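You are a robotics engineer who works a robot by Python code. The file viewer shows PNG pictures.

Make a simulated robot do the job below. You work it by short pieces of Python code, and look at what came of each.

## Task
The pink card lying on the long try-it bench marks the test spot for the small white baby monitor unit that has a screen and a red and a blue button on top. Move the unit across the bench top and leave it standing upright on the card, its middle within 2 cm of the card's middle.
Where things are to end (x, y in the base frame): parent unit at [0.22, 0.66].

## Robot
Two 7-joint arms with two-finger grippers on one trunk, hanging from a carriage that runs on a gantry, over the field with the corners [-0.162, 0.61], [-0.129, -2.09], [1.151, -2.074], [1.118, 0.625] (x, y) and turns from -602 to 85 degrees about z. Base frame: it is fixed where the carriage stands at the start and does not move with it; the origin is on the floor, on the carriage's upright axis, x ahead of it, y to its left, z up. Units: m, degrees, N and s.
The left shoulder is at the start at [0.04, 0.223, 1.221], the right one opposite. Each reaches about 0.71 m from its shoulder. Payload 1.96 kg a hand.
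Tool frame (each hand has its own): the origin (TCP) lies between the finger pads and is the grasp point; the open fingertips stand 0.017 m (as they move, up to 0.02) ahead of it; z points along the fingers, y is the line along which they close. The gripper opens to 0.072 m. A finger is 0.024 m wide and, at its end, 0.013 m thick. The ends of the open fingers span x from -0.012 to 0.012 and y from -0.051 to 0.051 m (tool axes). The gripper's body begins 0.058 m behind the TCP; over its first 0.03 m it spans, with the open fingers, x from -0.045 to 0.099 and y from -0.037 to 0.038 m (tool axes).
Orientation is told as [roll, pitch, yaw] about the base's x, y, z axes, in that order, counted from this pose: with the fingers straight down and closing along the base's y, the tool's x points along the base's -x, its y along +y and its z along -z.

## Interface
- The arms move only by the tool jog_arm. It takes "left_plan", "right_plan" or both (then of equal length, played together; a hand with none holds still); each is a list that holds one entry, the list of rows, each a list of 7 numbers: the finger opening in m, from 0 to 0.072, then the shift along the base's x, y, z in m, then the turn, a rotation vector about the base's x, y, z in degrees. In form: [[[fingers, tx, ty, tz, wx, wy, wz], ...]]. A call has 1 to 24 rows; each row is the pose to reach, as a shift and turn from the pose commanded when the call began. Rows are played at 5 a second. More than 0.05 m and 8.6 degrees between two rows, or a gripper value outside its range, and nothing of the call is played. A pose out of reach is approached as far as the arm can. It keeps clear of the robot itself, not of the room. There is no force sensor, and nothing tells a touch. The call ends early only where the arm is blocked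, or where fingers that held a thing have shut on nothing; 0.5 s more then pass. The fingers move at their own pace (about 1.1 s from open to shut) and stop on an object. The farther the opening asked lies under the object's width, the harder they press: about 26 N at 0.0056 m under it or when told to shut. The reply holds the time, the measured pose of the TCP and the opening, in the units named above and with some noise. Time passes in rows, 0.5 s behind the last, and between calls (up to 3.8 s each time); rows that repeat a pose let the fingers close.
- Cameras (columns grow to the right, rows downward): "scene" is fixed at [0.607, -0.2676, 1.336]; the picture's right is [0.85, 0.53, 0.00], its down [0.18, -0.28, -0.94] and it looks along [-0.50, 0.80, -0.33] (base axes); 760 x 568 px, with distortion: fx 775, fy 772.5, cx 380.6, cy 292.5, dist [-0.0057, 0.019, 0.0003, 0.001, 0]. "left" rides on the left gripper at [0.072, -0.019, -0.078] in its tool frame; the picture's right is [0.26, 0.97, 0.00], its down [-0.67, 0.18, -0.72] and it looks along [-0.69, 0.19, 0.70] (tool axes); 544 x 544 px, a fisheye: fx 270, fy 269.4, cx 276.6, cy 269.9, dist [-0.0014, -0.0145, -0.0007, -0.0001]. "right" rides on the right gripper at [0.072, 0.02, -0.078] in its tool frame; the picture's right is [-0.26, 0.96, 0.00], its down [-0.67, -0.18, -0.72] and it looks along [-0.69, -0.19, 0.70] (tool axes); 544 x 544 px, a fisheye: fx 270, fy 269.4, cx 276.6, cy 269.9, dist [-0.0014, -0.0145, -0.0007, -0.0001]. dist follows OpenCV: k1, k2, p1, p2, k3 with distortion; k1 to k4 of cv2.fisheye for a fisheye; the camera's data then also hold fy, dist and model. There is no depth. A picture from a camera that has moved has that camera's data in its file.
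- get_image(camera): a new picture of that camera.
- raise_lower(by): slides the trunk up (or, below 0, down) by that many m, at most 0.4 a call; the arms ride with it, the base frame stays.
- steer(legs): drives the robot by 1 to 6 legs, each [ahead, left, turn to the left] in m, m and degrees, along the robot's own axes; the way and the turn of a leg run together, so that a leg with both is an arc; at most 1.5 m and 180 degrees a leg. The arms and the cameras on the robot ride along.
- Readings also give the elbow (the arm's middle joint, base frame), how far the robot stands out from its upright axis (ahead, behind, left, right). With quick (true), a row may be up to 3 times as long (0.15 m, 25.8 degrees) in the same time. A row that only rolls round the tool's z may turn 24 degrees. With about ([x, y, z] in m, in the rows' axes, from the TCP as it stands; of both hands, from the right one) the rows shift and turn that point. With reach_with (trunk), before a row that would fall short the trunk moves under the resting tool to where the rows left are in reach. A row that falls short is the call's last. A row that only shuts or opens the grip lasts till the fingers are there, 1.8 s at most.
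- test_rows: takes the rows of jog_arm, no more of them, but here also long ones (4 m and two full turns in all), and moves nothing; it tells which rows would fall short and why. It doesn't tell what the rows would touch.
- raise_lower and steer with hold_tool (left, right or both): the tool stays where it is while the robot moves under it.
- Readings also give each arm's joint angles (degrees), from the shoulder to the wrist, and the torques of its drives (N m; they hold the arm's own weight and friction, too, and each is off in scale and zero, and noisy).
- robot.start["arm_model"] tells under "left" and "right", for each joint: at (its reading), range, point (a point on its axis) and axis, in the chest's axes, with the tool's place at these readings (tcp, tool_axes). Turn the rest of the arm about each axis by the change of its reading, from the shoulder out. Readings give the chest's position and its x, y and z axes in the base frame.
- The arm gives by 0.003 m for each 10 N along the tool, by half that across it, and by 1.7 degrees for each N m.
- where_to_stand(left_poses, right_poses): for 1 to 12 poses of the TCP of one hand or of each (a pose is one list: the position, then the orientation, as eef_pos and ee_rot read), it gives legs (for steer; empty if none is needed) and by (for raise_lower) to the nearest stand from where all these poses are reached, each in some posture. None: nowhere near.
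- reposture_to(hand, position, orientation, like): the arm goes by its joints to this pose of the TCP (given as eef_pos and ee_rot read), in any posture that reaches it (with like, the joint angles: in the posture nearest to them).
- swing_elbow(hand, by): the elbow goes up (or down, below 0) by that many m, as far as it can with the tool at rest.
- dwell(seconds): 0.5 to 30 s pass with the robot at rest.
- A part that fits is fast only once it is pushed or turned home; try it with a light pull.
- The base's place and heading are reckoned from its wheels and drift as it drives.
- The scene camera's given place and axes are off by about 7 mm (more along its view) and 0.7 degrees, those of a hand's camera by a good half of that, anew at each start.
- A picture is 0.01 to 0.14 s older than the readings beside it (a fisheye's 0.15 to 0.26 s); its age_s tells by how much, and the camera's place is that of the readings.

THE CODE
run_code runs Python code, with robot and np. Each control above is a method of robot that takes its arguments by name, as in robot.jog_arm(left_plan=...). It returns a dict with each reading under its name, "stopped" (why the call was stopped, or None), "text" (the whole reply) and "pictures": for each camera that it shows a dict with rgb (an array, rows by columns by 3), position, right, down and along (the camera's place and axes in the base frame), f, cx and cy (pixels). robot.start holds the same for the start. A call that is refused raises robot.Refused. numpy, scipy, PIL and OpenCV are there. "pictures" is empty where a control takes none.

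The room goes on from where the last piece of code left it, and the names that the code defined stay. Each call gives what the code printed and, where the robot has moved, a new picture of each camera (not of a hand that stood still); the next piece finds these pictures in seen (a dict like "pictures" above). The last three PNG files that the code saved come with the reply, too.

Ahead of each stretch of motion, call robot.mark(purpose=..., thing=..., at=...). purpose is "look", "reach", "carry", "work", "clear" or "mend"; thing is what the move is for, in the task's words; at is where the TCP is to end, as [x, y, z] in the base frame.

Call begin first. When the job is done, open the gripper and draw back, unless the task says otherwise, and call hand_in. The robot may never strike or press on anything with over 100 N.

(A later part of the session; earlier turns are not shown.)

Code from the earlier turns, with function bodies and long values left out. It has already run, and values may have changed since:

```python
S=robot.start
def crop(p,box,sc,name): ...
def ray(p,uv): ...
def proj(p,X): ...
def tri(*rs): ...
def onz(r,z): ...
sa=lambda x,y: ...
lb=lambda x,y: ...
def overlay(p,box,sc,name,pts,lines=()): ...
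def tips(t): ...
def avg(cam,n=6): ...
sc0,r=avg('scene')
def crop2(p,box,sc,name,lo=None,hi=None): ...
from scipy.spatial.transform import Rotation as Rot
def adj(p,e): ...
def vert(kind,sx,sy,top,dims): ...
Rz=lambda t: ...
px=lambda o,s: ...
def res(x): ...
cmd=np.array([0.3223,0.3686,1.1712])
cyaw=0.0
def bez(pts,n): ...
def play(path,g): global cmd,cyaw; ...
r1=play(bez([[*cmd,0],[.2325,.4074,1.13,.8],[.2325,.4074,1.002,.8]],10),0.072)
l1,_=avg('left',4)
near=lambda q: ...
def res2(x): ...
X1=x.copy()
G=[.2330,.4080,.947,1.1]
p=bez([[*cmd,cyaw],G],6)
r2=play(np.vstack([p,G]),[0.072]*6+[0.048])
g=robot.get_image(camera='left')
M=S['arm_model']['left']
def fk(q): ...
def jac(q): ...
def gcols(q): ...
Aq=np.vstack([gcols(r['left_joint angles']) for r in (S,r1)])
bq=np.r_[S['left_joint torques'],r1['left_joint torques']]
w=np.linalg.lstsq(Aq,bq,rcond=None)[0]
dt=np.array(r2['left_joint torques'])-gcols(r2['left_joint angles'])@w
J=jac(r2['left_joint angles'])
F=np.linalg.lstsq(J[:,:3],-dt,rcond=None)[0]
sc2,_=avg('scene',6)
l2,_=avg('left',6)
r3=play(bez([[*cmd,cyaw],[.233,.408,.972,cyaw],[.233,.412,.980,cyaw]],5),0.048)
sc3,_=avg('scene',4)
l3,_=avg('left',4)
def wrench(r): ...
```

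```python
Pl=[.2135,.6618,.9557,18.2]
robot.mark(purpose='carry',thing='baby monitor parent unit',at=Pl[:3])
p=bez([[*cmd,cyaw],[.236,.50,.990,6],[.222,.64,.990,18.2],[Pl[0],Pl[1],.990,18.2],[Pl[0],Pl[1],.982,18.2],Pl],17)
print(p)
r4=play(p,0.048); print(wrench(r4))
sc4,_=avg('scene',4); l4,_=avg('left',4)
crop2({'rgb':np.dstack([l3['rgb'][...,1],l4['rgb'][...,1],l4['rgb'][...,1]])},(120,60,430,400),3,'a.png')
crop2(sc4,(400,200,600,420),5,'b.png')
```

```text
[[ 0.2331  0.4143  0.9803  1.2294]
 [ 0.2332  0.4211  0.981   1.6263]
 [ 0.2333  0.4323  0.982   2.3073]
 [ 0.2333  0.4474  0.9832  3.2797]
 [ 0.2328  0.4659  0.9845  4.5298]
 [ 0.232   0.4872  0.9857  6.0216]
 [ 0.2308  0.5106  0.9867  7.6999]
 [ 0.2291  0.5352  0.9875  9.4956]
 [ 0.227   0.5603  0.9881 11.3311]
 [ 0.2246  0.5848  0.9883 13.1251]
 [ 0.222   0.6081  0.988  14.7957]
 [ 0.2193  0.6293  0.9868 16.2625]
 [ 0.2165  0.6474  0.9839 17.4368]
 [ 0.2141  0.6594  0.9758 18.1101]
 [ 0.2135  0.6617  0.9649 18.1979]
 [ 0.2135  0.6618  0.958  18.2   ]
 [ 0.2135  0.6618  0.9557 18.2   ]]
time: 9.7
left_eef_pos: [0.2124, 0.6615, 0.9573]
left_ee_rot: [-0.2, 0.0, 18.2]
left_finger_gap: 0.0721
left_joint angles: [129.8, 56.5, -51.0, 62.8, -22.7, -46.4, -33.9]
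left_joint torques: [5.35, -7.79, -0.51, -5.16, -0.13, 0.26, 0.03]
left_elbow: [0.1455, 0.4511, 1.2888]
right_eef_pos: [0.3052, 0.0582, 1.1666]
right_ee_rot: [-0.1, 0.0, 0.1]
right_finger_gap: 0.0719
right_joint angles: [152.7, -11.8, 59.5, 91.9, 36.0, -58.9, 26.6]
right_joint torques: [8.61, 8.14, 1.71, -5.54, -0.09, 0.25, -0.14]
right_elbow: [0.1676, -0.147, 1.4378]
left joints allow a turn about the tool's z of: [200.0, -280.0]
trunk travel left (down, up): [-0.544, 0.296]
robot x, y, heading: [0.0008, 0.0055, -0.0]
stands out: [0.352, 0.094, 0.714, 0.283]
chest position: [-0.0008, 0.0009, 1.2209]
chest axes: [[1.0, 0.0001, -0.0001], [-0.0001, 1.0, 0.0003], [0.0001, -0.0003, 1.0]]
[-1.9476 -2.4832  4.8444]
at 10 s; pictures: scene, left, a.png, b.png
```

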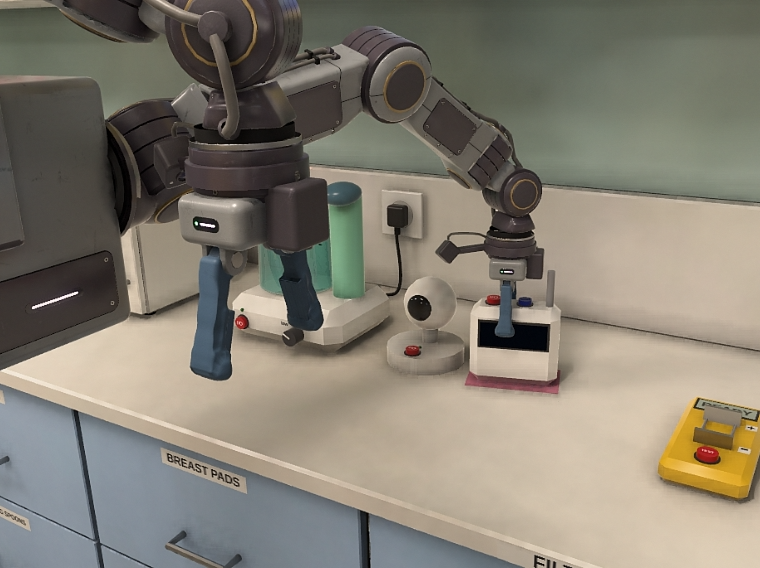

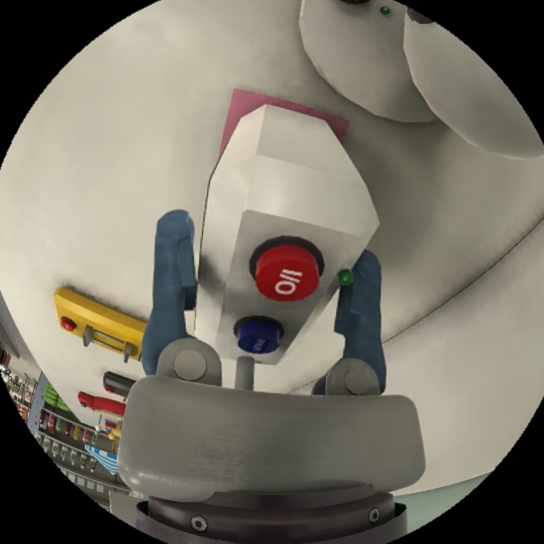

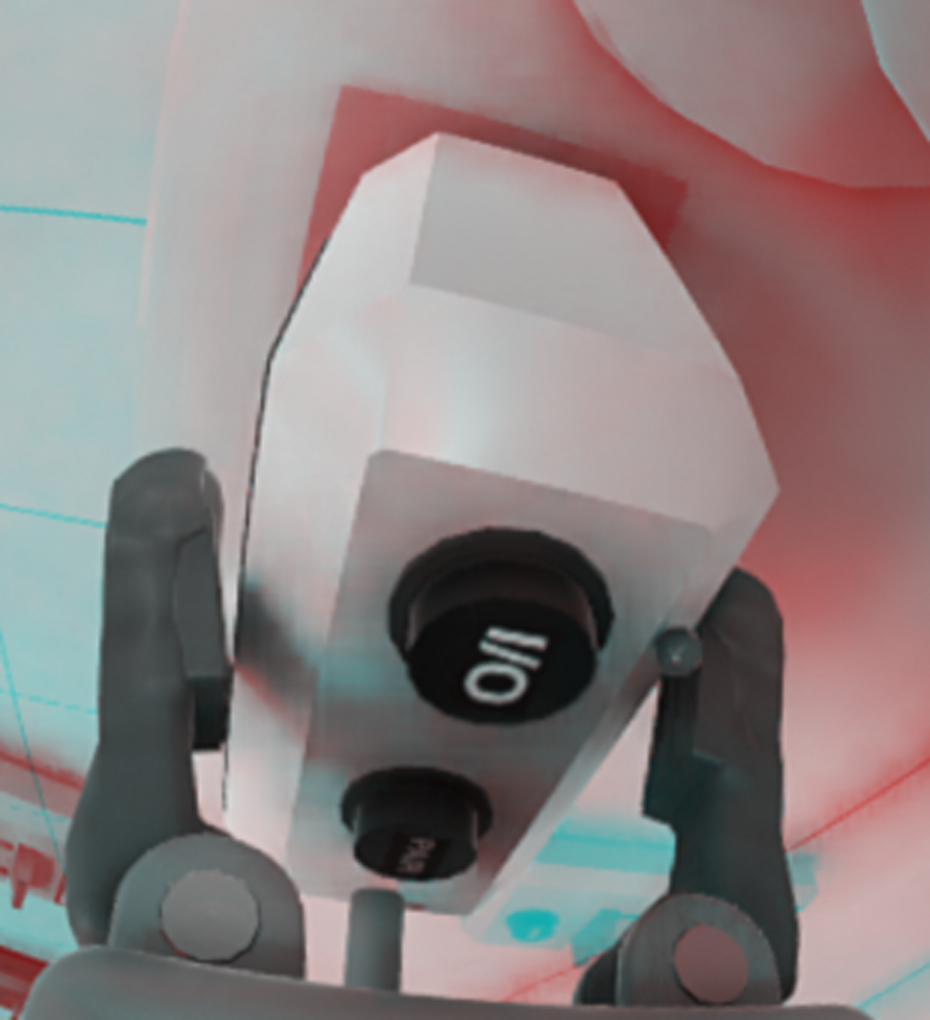

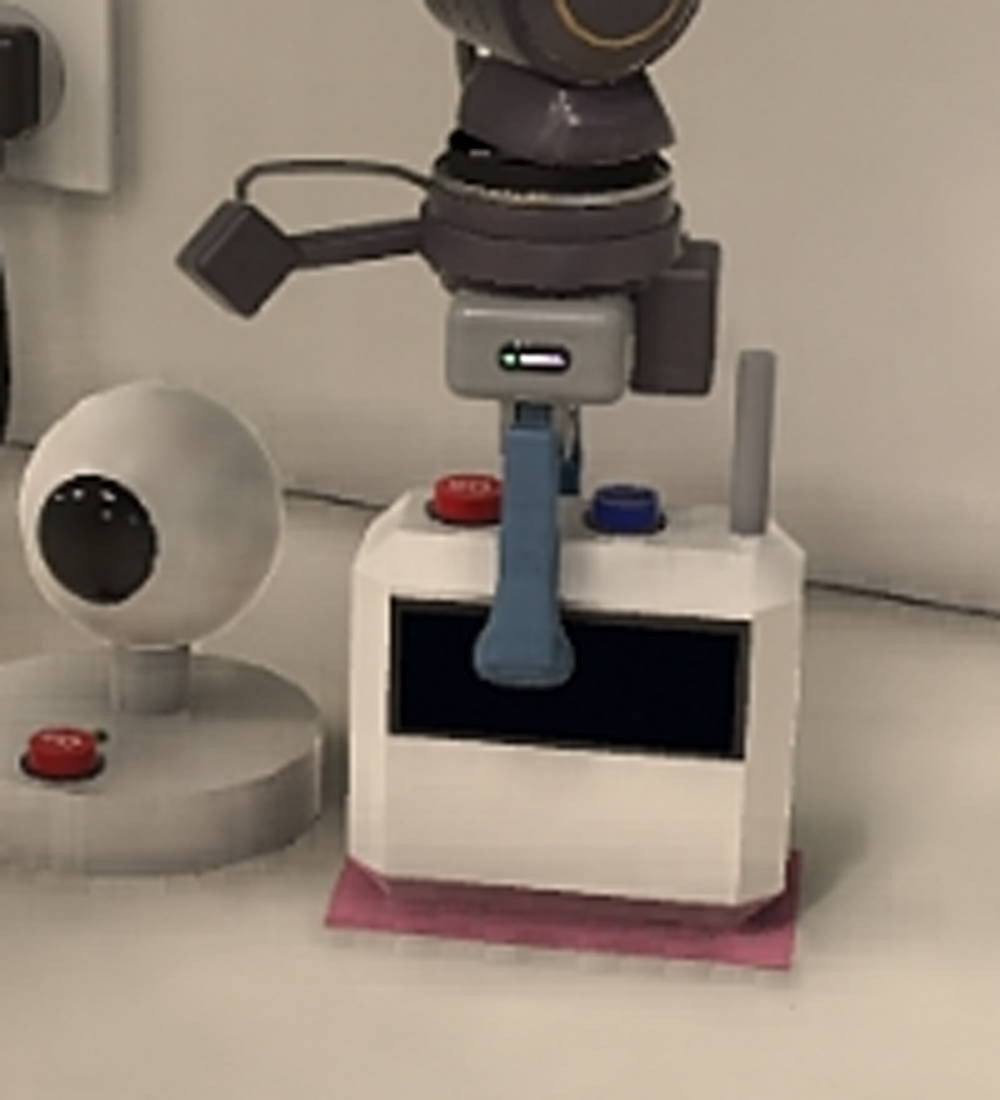

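```python
robot.mark(purpose='clear',thing='baby monitor parent unit',at=[.2135,.6618,1.08])
p=np.array([[*cmd,cyaw]]*3+[[cmd[0],cmd[1],z,cyaw] for z in (.9575,.960,.963)])
r5=play(p,0.072); print(wrench(r5))
sc5,_=avg('scene',4); l5,_=avg('left',4)
def ana(a,b): return {'rgb':np.dstack([a['rgb'][...,1],b['rgb'][...,1],b['rgb'][...,1]])}
crop2(ana(l4,l5),(120,60,430,400),3,'a.png')
crop2(ana(sc4,sc5),(400,200,600,420),5,'b.png')
```

```text
time: 11.3
left_eef_pos: [0.2135, 0.662, 0.9612]
left_ee_rot: [-0.2, 0.0, 18.2]
left_finger_gap: 0.072
left_joint angles: [130.7, 56.2, -51.9, 63.0, -22.9, -46.8, -33.8]
left_joint torques: [6.27, -10.87, -1.83, -5.78, -0.05, -0.07, 0.06]
left_elbow: [0.144, 0.4502, 1.2891]
right_eef_pos: [0.3053, 0.0577, 1.1667]
right_ee_rot: [-0.1, 0.0, 0.1]
right_finger_gap: 0.0719
right_joint angles: [152.7, -11.7, 59.5, 91.9, 36.0, -58.9, 26.6]
right_joint torques: [8.99, 8.16, 1.67, -5.71, -0.08, 0.19, -0.15]
right_elbow: [0.1676, -0.147, 1.4378]
left joints allow a turn about the tool's z of: [200.0, -280.0]
trunk travel left (down, up): [-0.544, 0.296]
robot x, y, heading: [0.0008, 0.0055, -0.0]
stands out: [0.352, 0.094, 0.715, 0.283]
chest position: [-0.0007, 0.0005, 1.2206]
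chest axes: [[1.0, 0.0, 0.0], [0.0, 1.0, -0.0002], [0.0, 0.0002, 1.0]]
[ 1.4688  1.3873 -7.9739]
at 11 s; pictures: scene, left, a.png, b.png
```

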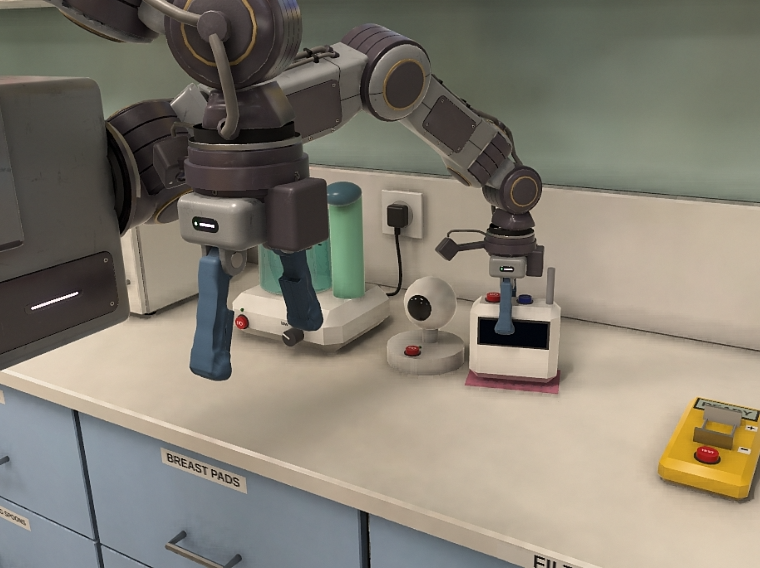

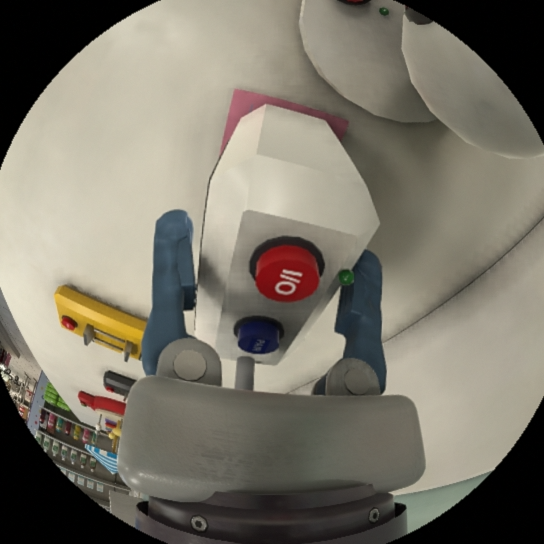

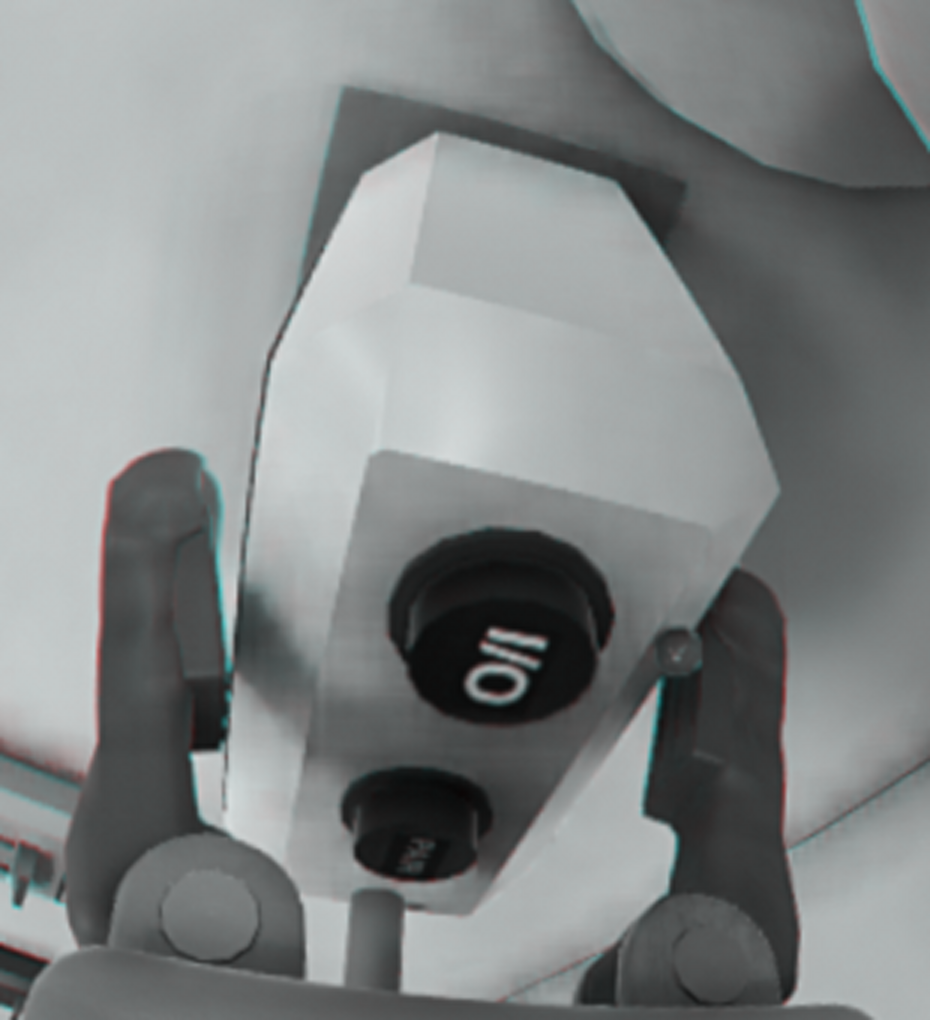

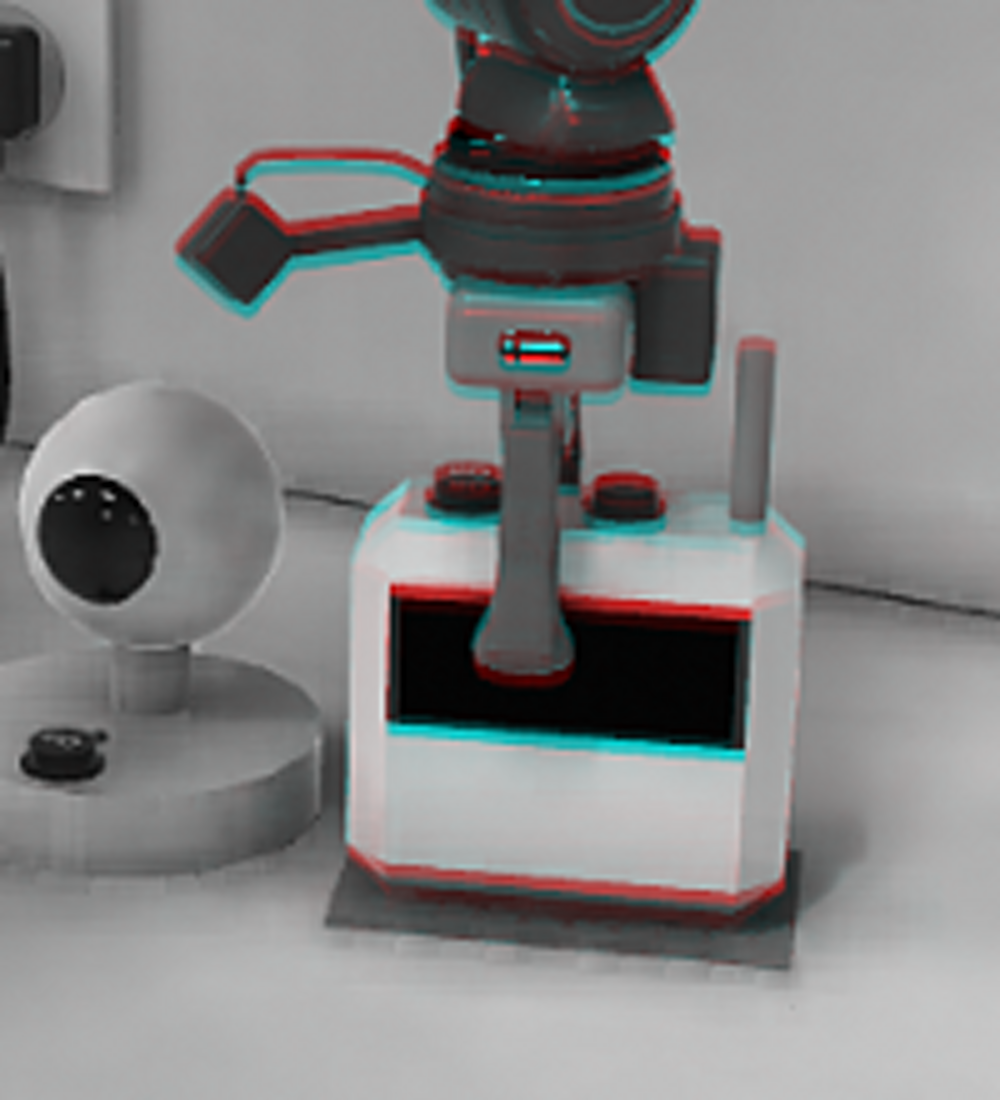

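```python
robot.mark(purpose='mend',thing='baby monitor parent unit',at=[.2155,.6625,.960])
ay=np.array([-np.sin(np.radians(18.2)),np.cos(np.radians(18.2)),0])
prof=[(-.003,0),(-.005,-1),(-.005,-3.5),(-.0047,-6.5),(-.0043,-9.5),(-.004,-11.5),(-.0037,-12)]
rows=[[0.072,0,0,dz,*map(float,ay*a)] for dz,a in prof]
t=robot.test_rows(left_plan=[rows]); print(t['text'])
if 'every row' in t['text']:
    r6=robot.jog_arm(left_plan=[rows],about=[0,0,0.0125]); print(r6['text'],wrench(r6))
    sc6,_=avg('scene',4); l6,_=avg('left',4)
    crop2(ana(l5,l6),(120,60,430,400),3,'a.png')
    crop2(ana(sc4,sc6),(400,200,600,420),5,'b.png')
```

```text
every row is in reach
time: 13.1
left_eef_pos: [0.2166, 0.663, 0.9593]
left_ee_rot: [0.1, -11.9, 18.0]
left_finger_gap: 0.072
left_joint angles: [139.2, 57.0, -58.6, 71.1, -27.5, -33.3, -36.7]
left_joint torques: [4.8, -9.98, -1.4, -4.81, -0.21, 0.35, 0.05]
left_elbow: [0.1316, 0.4548, 1.3031]
right_eef_pos: [0.3053, 0.0578, 1.1665]
right_ee_rot: [-0.1, 0.0, 0.0]
right_finger_gap: 0.0719
right_joint angles: [152.7, -11.7, 59.5, 91.9, 36.0, -58.9, 26.6]
right_joint torques: [9.33, 7.88, 1.67, -5.9, -0.08, 0.18, -0.15]
right_elbow: [0.1676, -0.147, 1.4378]
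left joints allow a turn about the tool's z of: [180.0, -240.0]
trunk travel left (down, up): [-0.544, 0.296]
robot x, y, heading: [0.0008, 0.0055, -0.0]
stands out: [0.352, 0.094, 0.717, 0.283]
chest position: [-0.0007, 0.0006, 1.2207]
chest axes: [[1.0, 0.0, 0.0], [0.0, 1.0, 0.0], [0.0, 0.0, 1.0]] [ 0.3982 -1.135  -0.1085]
at 13 s; pictures: scene, left, a.png, b.png
```

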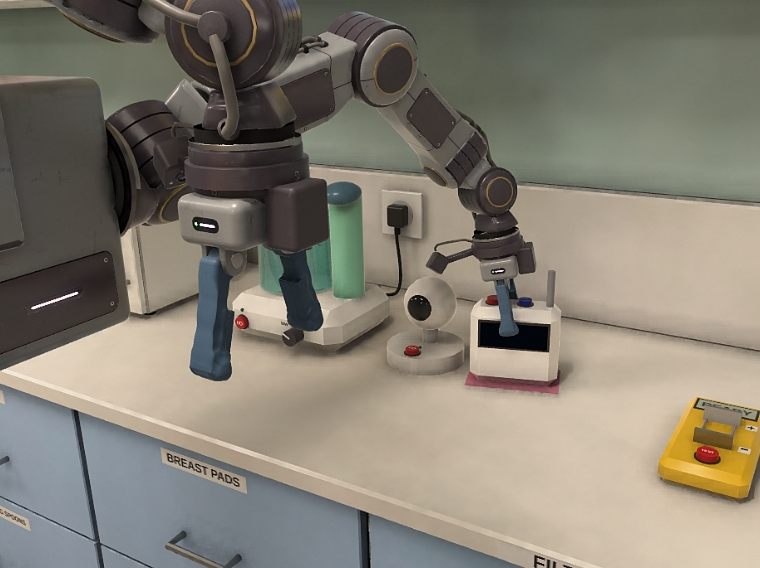

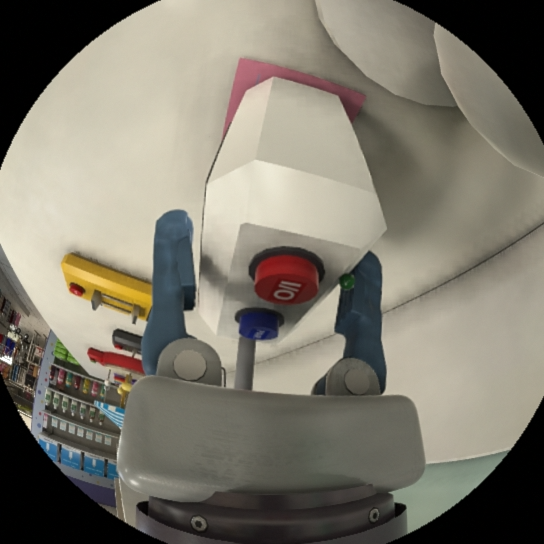

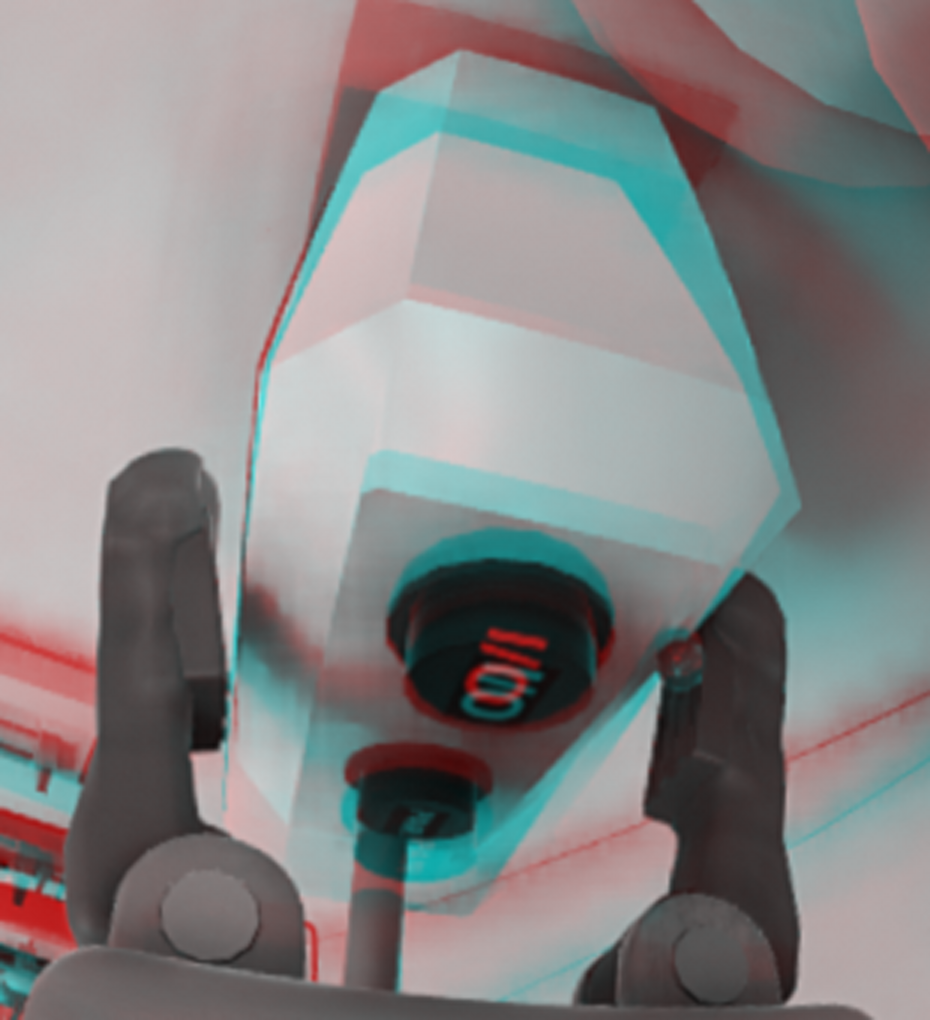

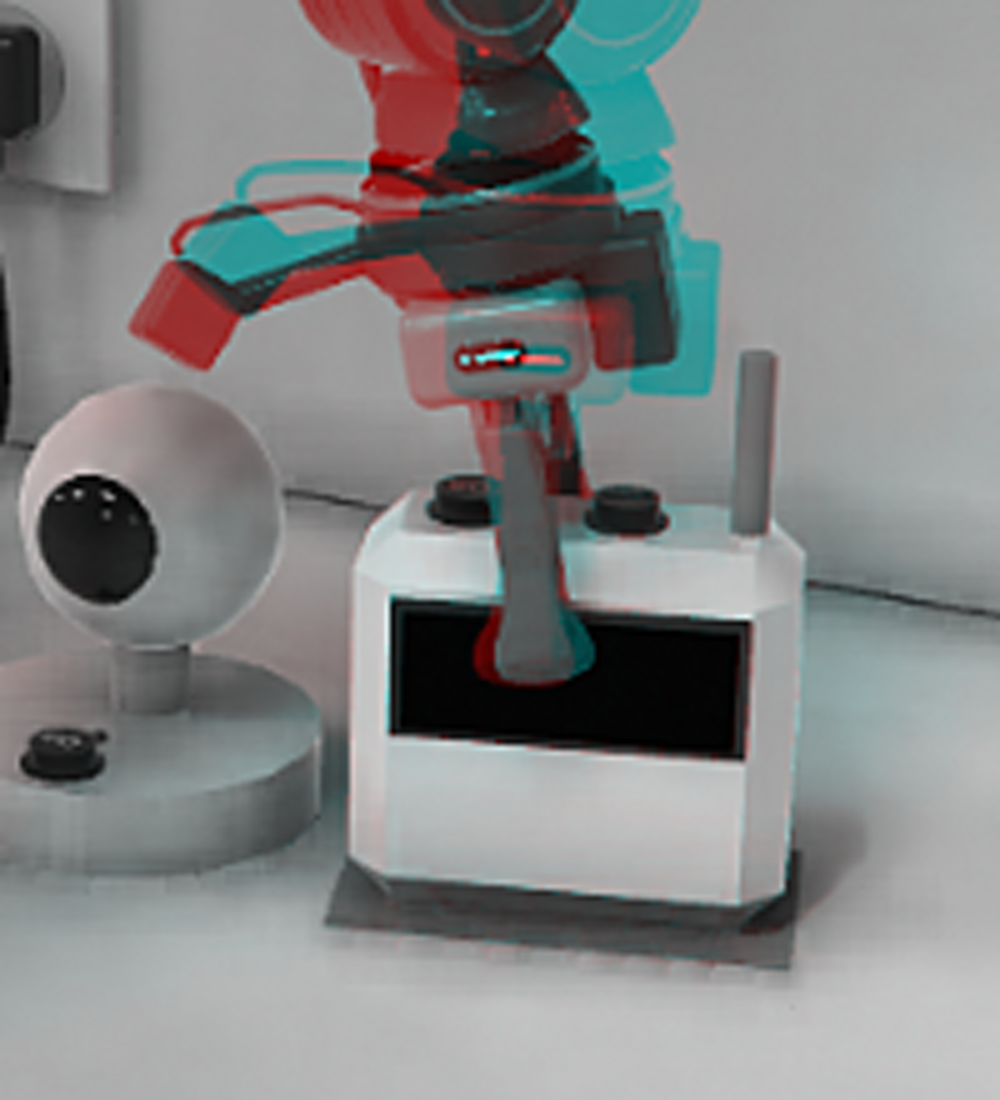

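```python
robot.mark(purpose='clear',thing='baby monitor parent unit',at=[.2135,.6618,1.08])
prof=[(.0003,1.5),(.0009,4.5),(.0018,7.5),(.003,10),(.005,11.5),(.007,12)]
rows=[[0.072,0,0,dz,*map(float,ay*a)] for dz,a in prof]
r7=robot.jog_arm(left_plan=[rows],about=Rot.from_rotvec(np.radians(-12)*ay).apply([0,0,0.0115]).tolist()); print(r7['text'],wrench(r7))
sc7,_=avg('scene',4); l7,_=avg('left',4)
crop2(ana(l5,l7),(120,60,430,400),3,'a.png')
crop2(ana(sc4,sc7),(400,200,600,420),5,'b.png')
```

```text
time: 14.6
left_eef_pos: [0.2124, 0.6627, 0.9652]
left_ee_rot: [0.1, -0.1, 18.1]
left_finger_gap: 0.0722
left_joint angles: [131.3, 55.4, -52.8, 63.7, -23.1, -46.7, -33.6]
left_joint torques: [5.23, -10.21, -0.82, -5.71, 0.06, -0.05, 0.08]
left_elbow: [0.1461, 0.4501, 1.2948]
right_eef_pos: [0.3053, 0.0578, 1.1665]
right_ee_rot: [-0.1, 0.0, 0.1]
right_finger_gap: 0.0719
right_joint angles: [152.7, -11.7, 59.5, 91.9, 36.0, -58.9, 26.6]
right_joint torques: [9.03, 8.52, 1.67, -5.74, -0.09, 0.17, -0.16]
right_elbow: [0.1676, -0.147, 1.4378]
left joints allow a turn about the tool's z of: [190.0, -280.0]
trunk travel left (down, up): [-0.544, 0.296]
robot x, y, heading: [0.0008, 0.0055, -0.0]
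stands out: [0.352, 0.094, 0.715, 0.283]
chest position: [-0.0007, 0.0006, 1.2207]
chest axes: [[1.0, 0.0, 0.0], [0.0, 1.0, 0.0], [0.0, 0.0, 1.0]] [-0.7068 -0.4501 -2.019 ]
at 15 s; pictures: scene, left, a.png, b.png
```

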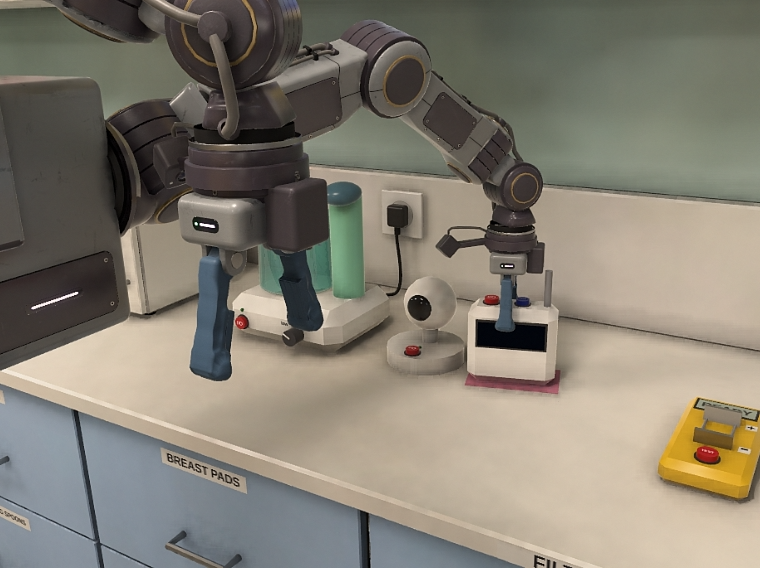

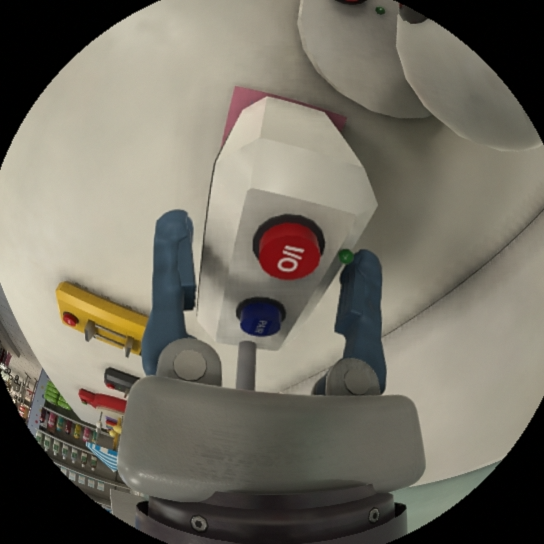

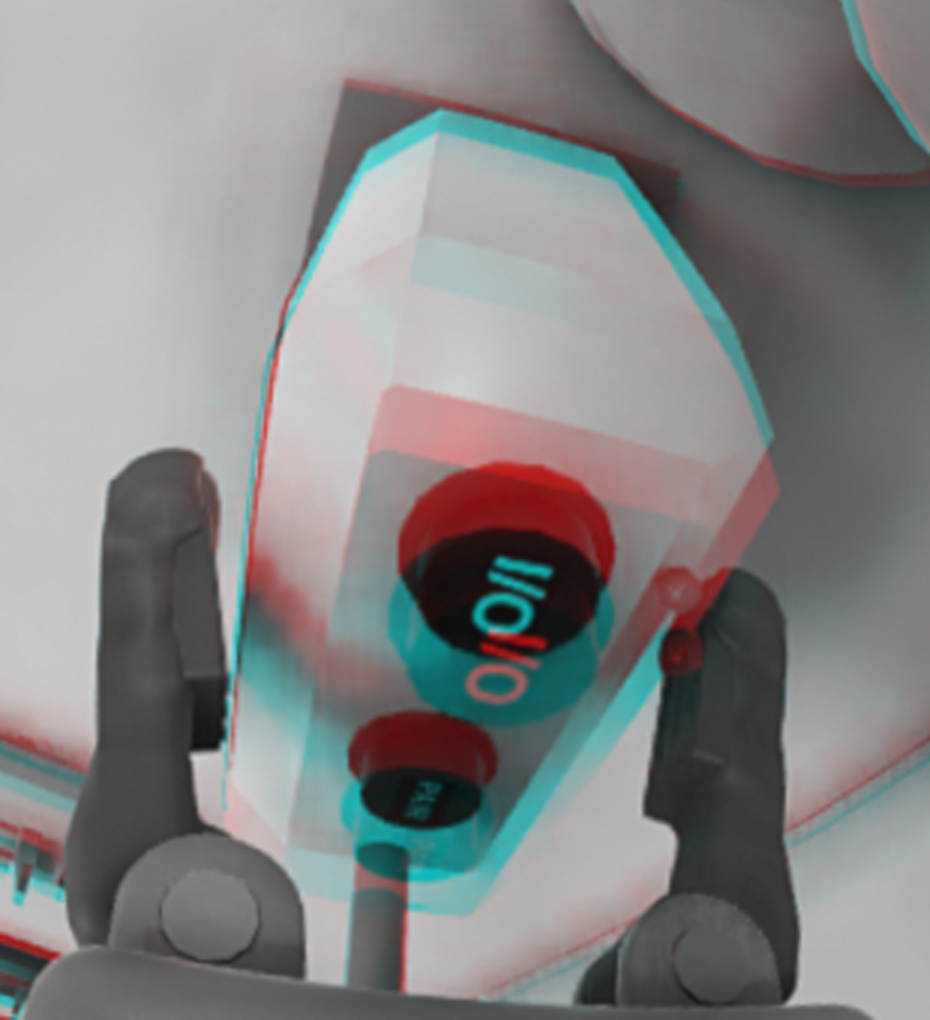

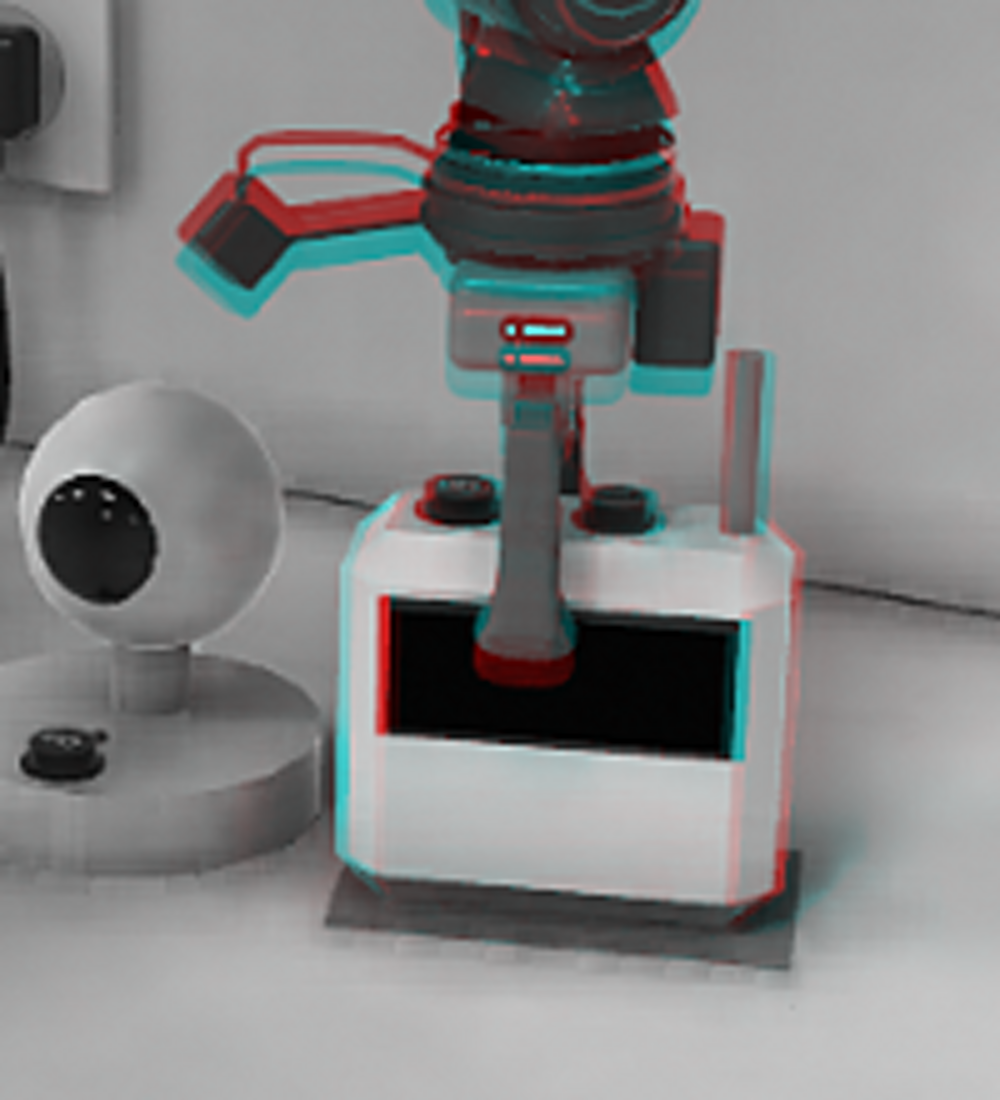

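```python
cmd=np.array([.2135,.6618,.9663]); cyaw=18.2
robot.mark(purpose='clear',thing='baby monitor parent unit',at=[.225,.57,1.11])
r8=play(bez([[*cmd,cyaw],[cmd[0],cmd[1],1.04,cyaw],[cmd[0],cmd[1],1.10,cyaw],[.225,.57,1.11,cyaw]],9),0.072)
sc8,_=avg('scene',4); l8,_=avg('left',4)
zb=X1[14];dims=X1[16:20]
def box(ux,uy,yaw):
    return [Rz(yaw)@vert(k,sx,sy,t,dims)+[ux,uy,zb+.002] for k in 'xyz' for sx in(-1,1) for sy in(-1,1) for t in (0,1)]
overlay(sc8,(400,240,600,420),5,'a.png',box(X1[20],X1[21],X1[22]))
crop2(ana(sc0,sc8),(0,150,760,568),2,'b.png')
overlay(l8,(250,20,470,240),5,'c.png',[])
```

```text
time: 17.0
left_eef_pos: [0.2246, 0.5707, 1.1072]
left_ee_rot: [0.2, -0.1, 18.1]
left_finger_gap: 0.0722
left_joint angles: [153.0, 23.4, -68.7, 95.3, -27.2, -50.0, -29.8]
left_joint torques: [5.47, -9.34, -1.56, -5.4, -0.08, -0.07, 0.07]
left_elbow: [0.1529, 0.3506, 1.42]
right_eef_pos: [0.3053, 0.0578, 1.1666]
right_ee_rot: [-0.1, 0.0, 0.1]
right_finger_gap: 0.0719
right_joint angles: [152.7, -11.8, 59.5, 91.9, 36.0, -58.9, 26.6]
right_joint torques: [8.97, 8.68, 1.74, -5.64, -0.08, 0.21, -0.15]
right_elbow: [0.1676, -0.147, 1.4378]
left joints allow a turn about the tool's z of: [170.0, -220.0]
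trunk travel left (down, up): [-0.544, 0.296]
robot x, y, heading: [0.0008, 0.0055, -0.0]
stands out: [0.352, 0.094, 0.622, 0.283]
chest position: [-0.0007, 0.0006, 1.2207]
chest axes: [[1.0, 0.0, 0.0], [0.0, 1.0, 0.0], [0.0, 0.0, 1.0]]
at 17 s; pictures: scene, left, a.png, b.png, c.png
```

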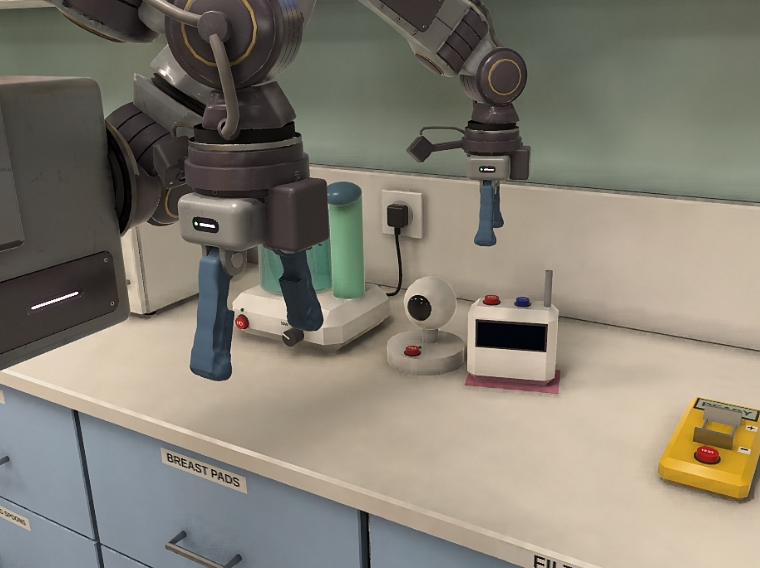

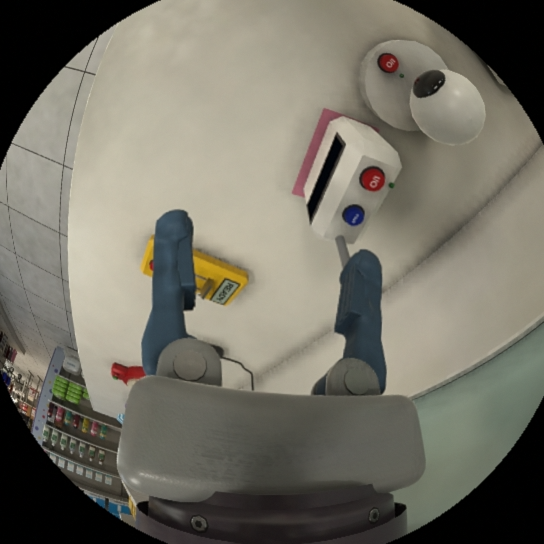

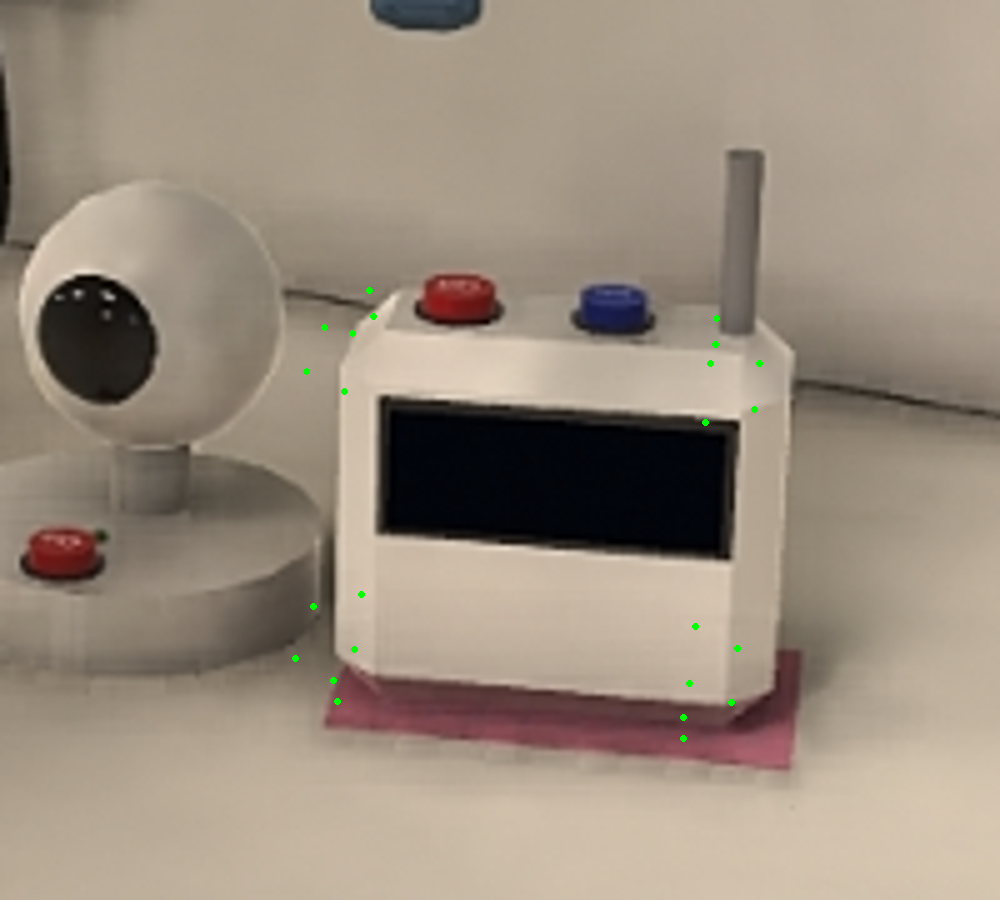

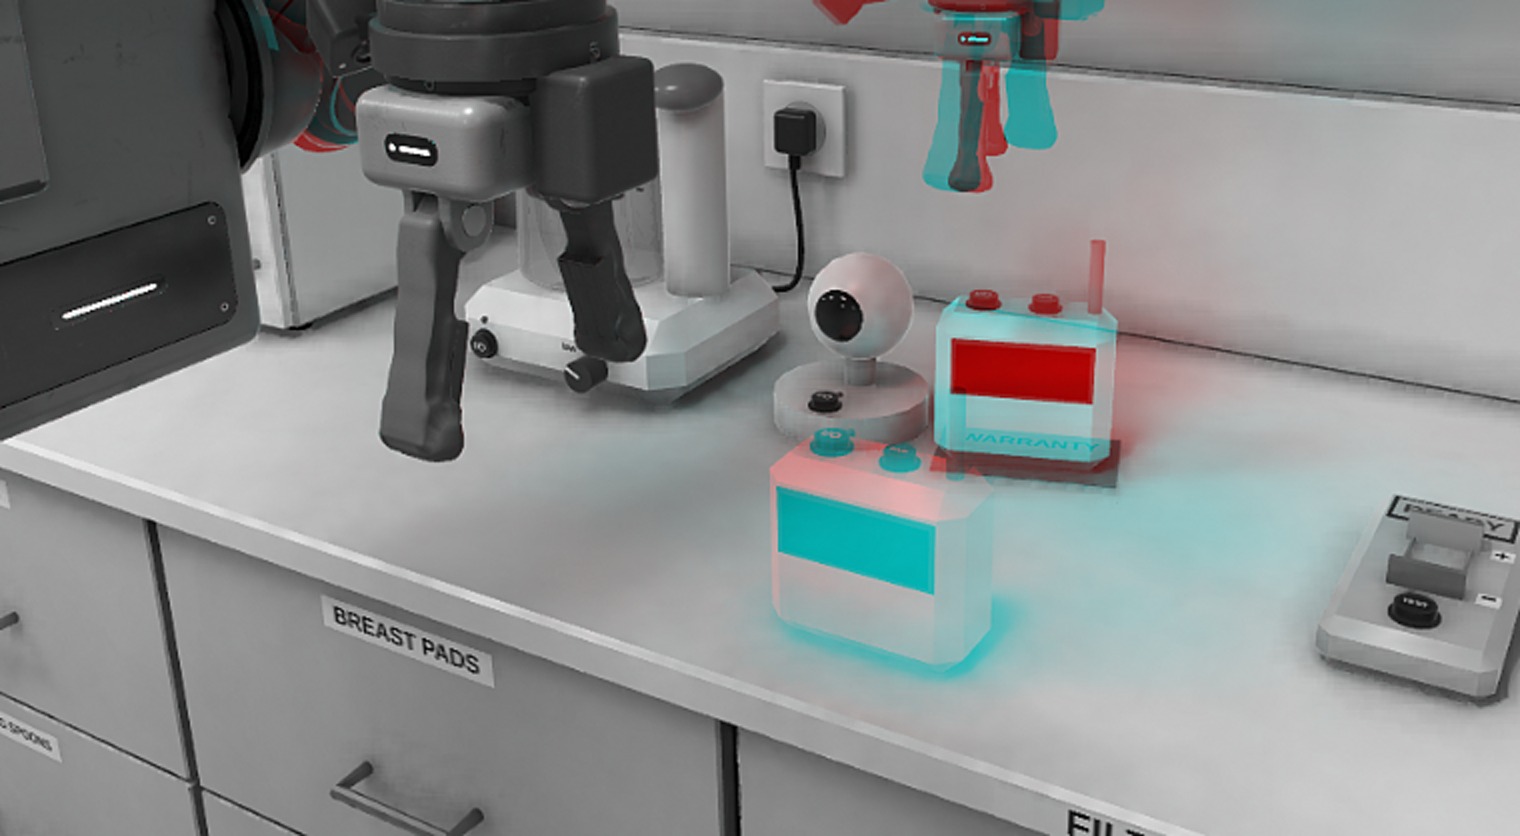

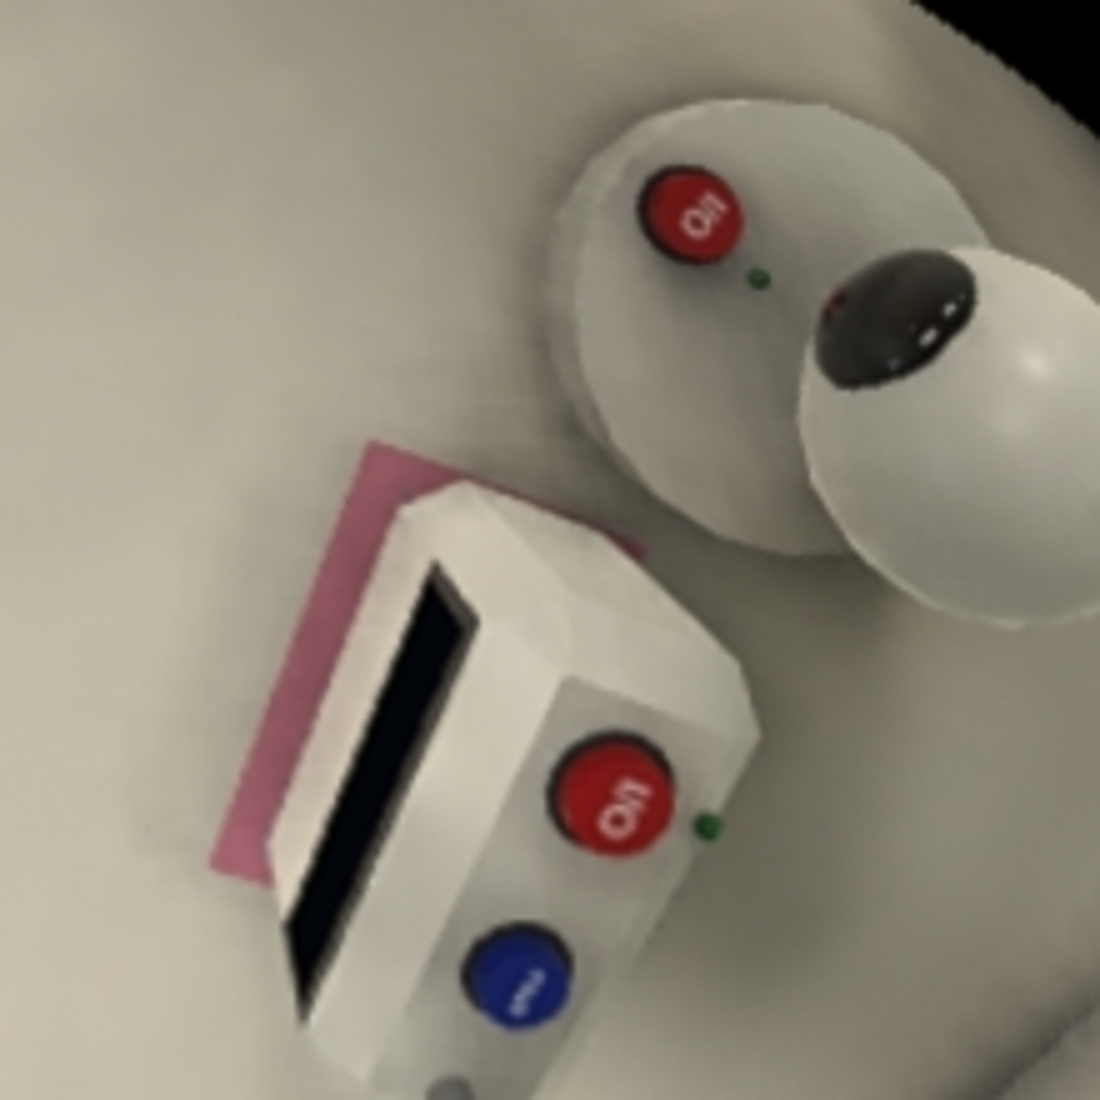

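```python
s=adj(sc8,X1[:6]); l=adj(l8,X1[6:12]); U=px((400,240),5); V=px((250,20),5)
red=tri(ray(s,U(459,284)),ray(l,V(624,806))); blue=tri(ray(s,U(614,294)),ray(l,V(525,988))); print(red,blue)
d=blue[0]-red[0]; d/=np.linalg.norm(d); c=red[0]+0.0303*d
cd=(onz(ray(l,V(648,547)),zb+.001)+onz(ray(l,V(209,866)),zb+.001))/2
print('unit',c[:2],'card now',cd[:2],'card at start',X1[20:22],'offset',np.linalg.norm(c[:2]-cd[:2]),'to given',np.linalg.norm(c[:2]-[.22,.66]))
```

```text
(array([0.1929, 0.6558, 0.9781]), [0.0004, 0.0004]) (array([0.2332, 0.6683, 0.9784]), [0.0003, 0.0003])
unit [0.2219 0.6648] card now [0.2263 0.6652] card at start [0.2247 0.668 ] offset 0.004459862323893766 to given 0.005133659069219411
at 17 s; pictures: none, as the robot has not moved
```

Request:
hand_in()

```text
Handed in.
```

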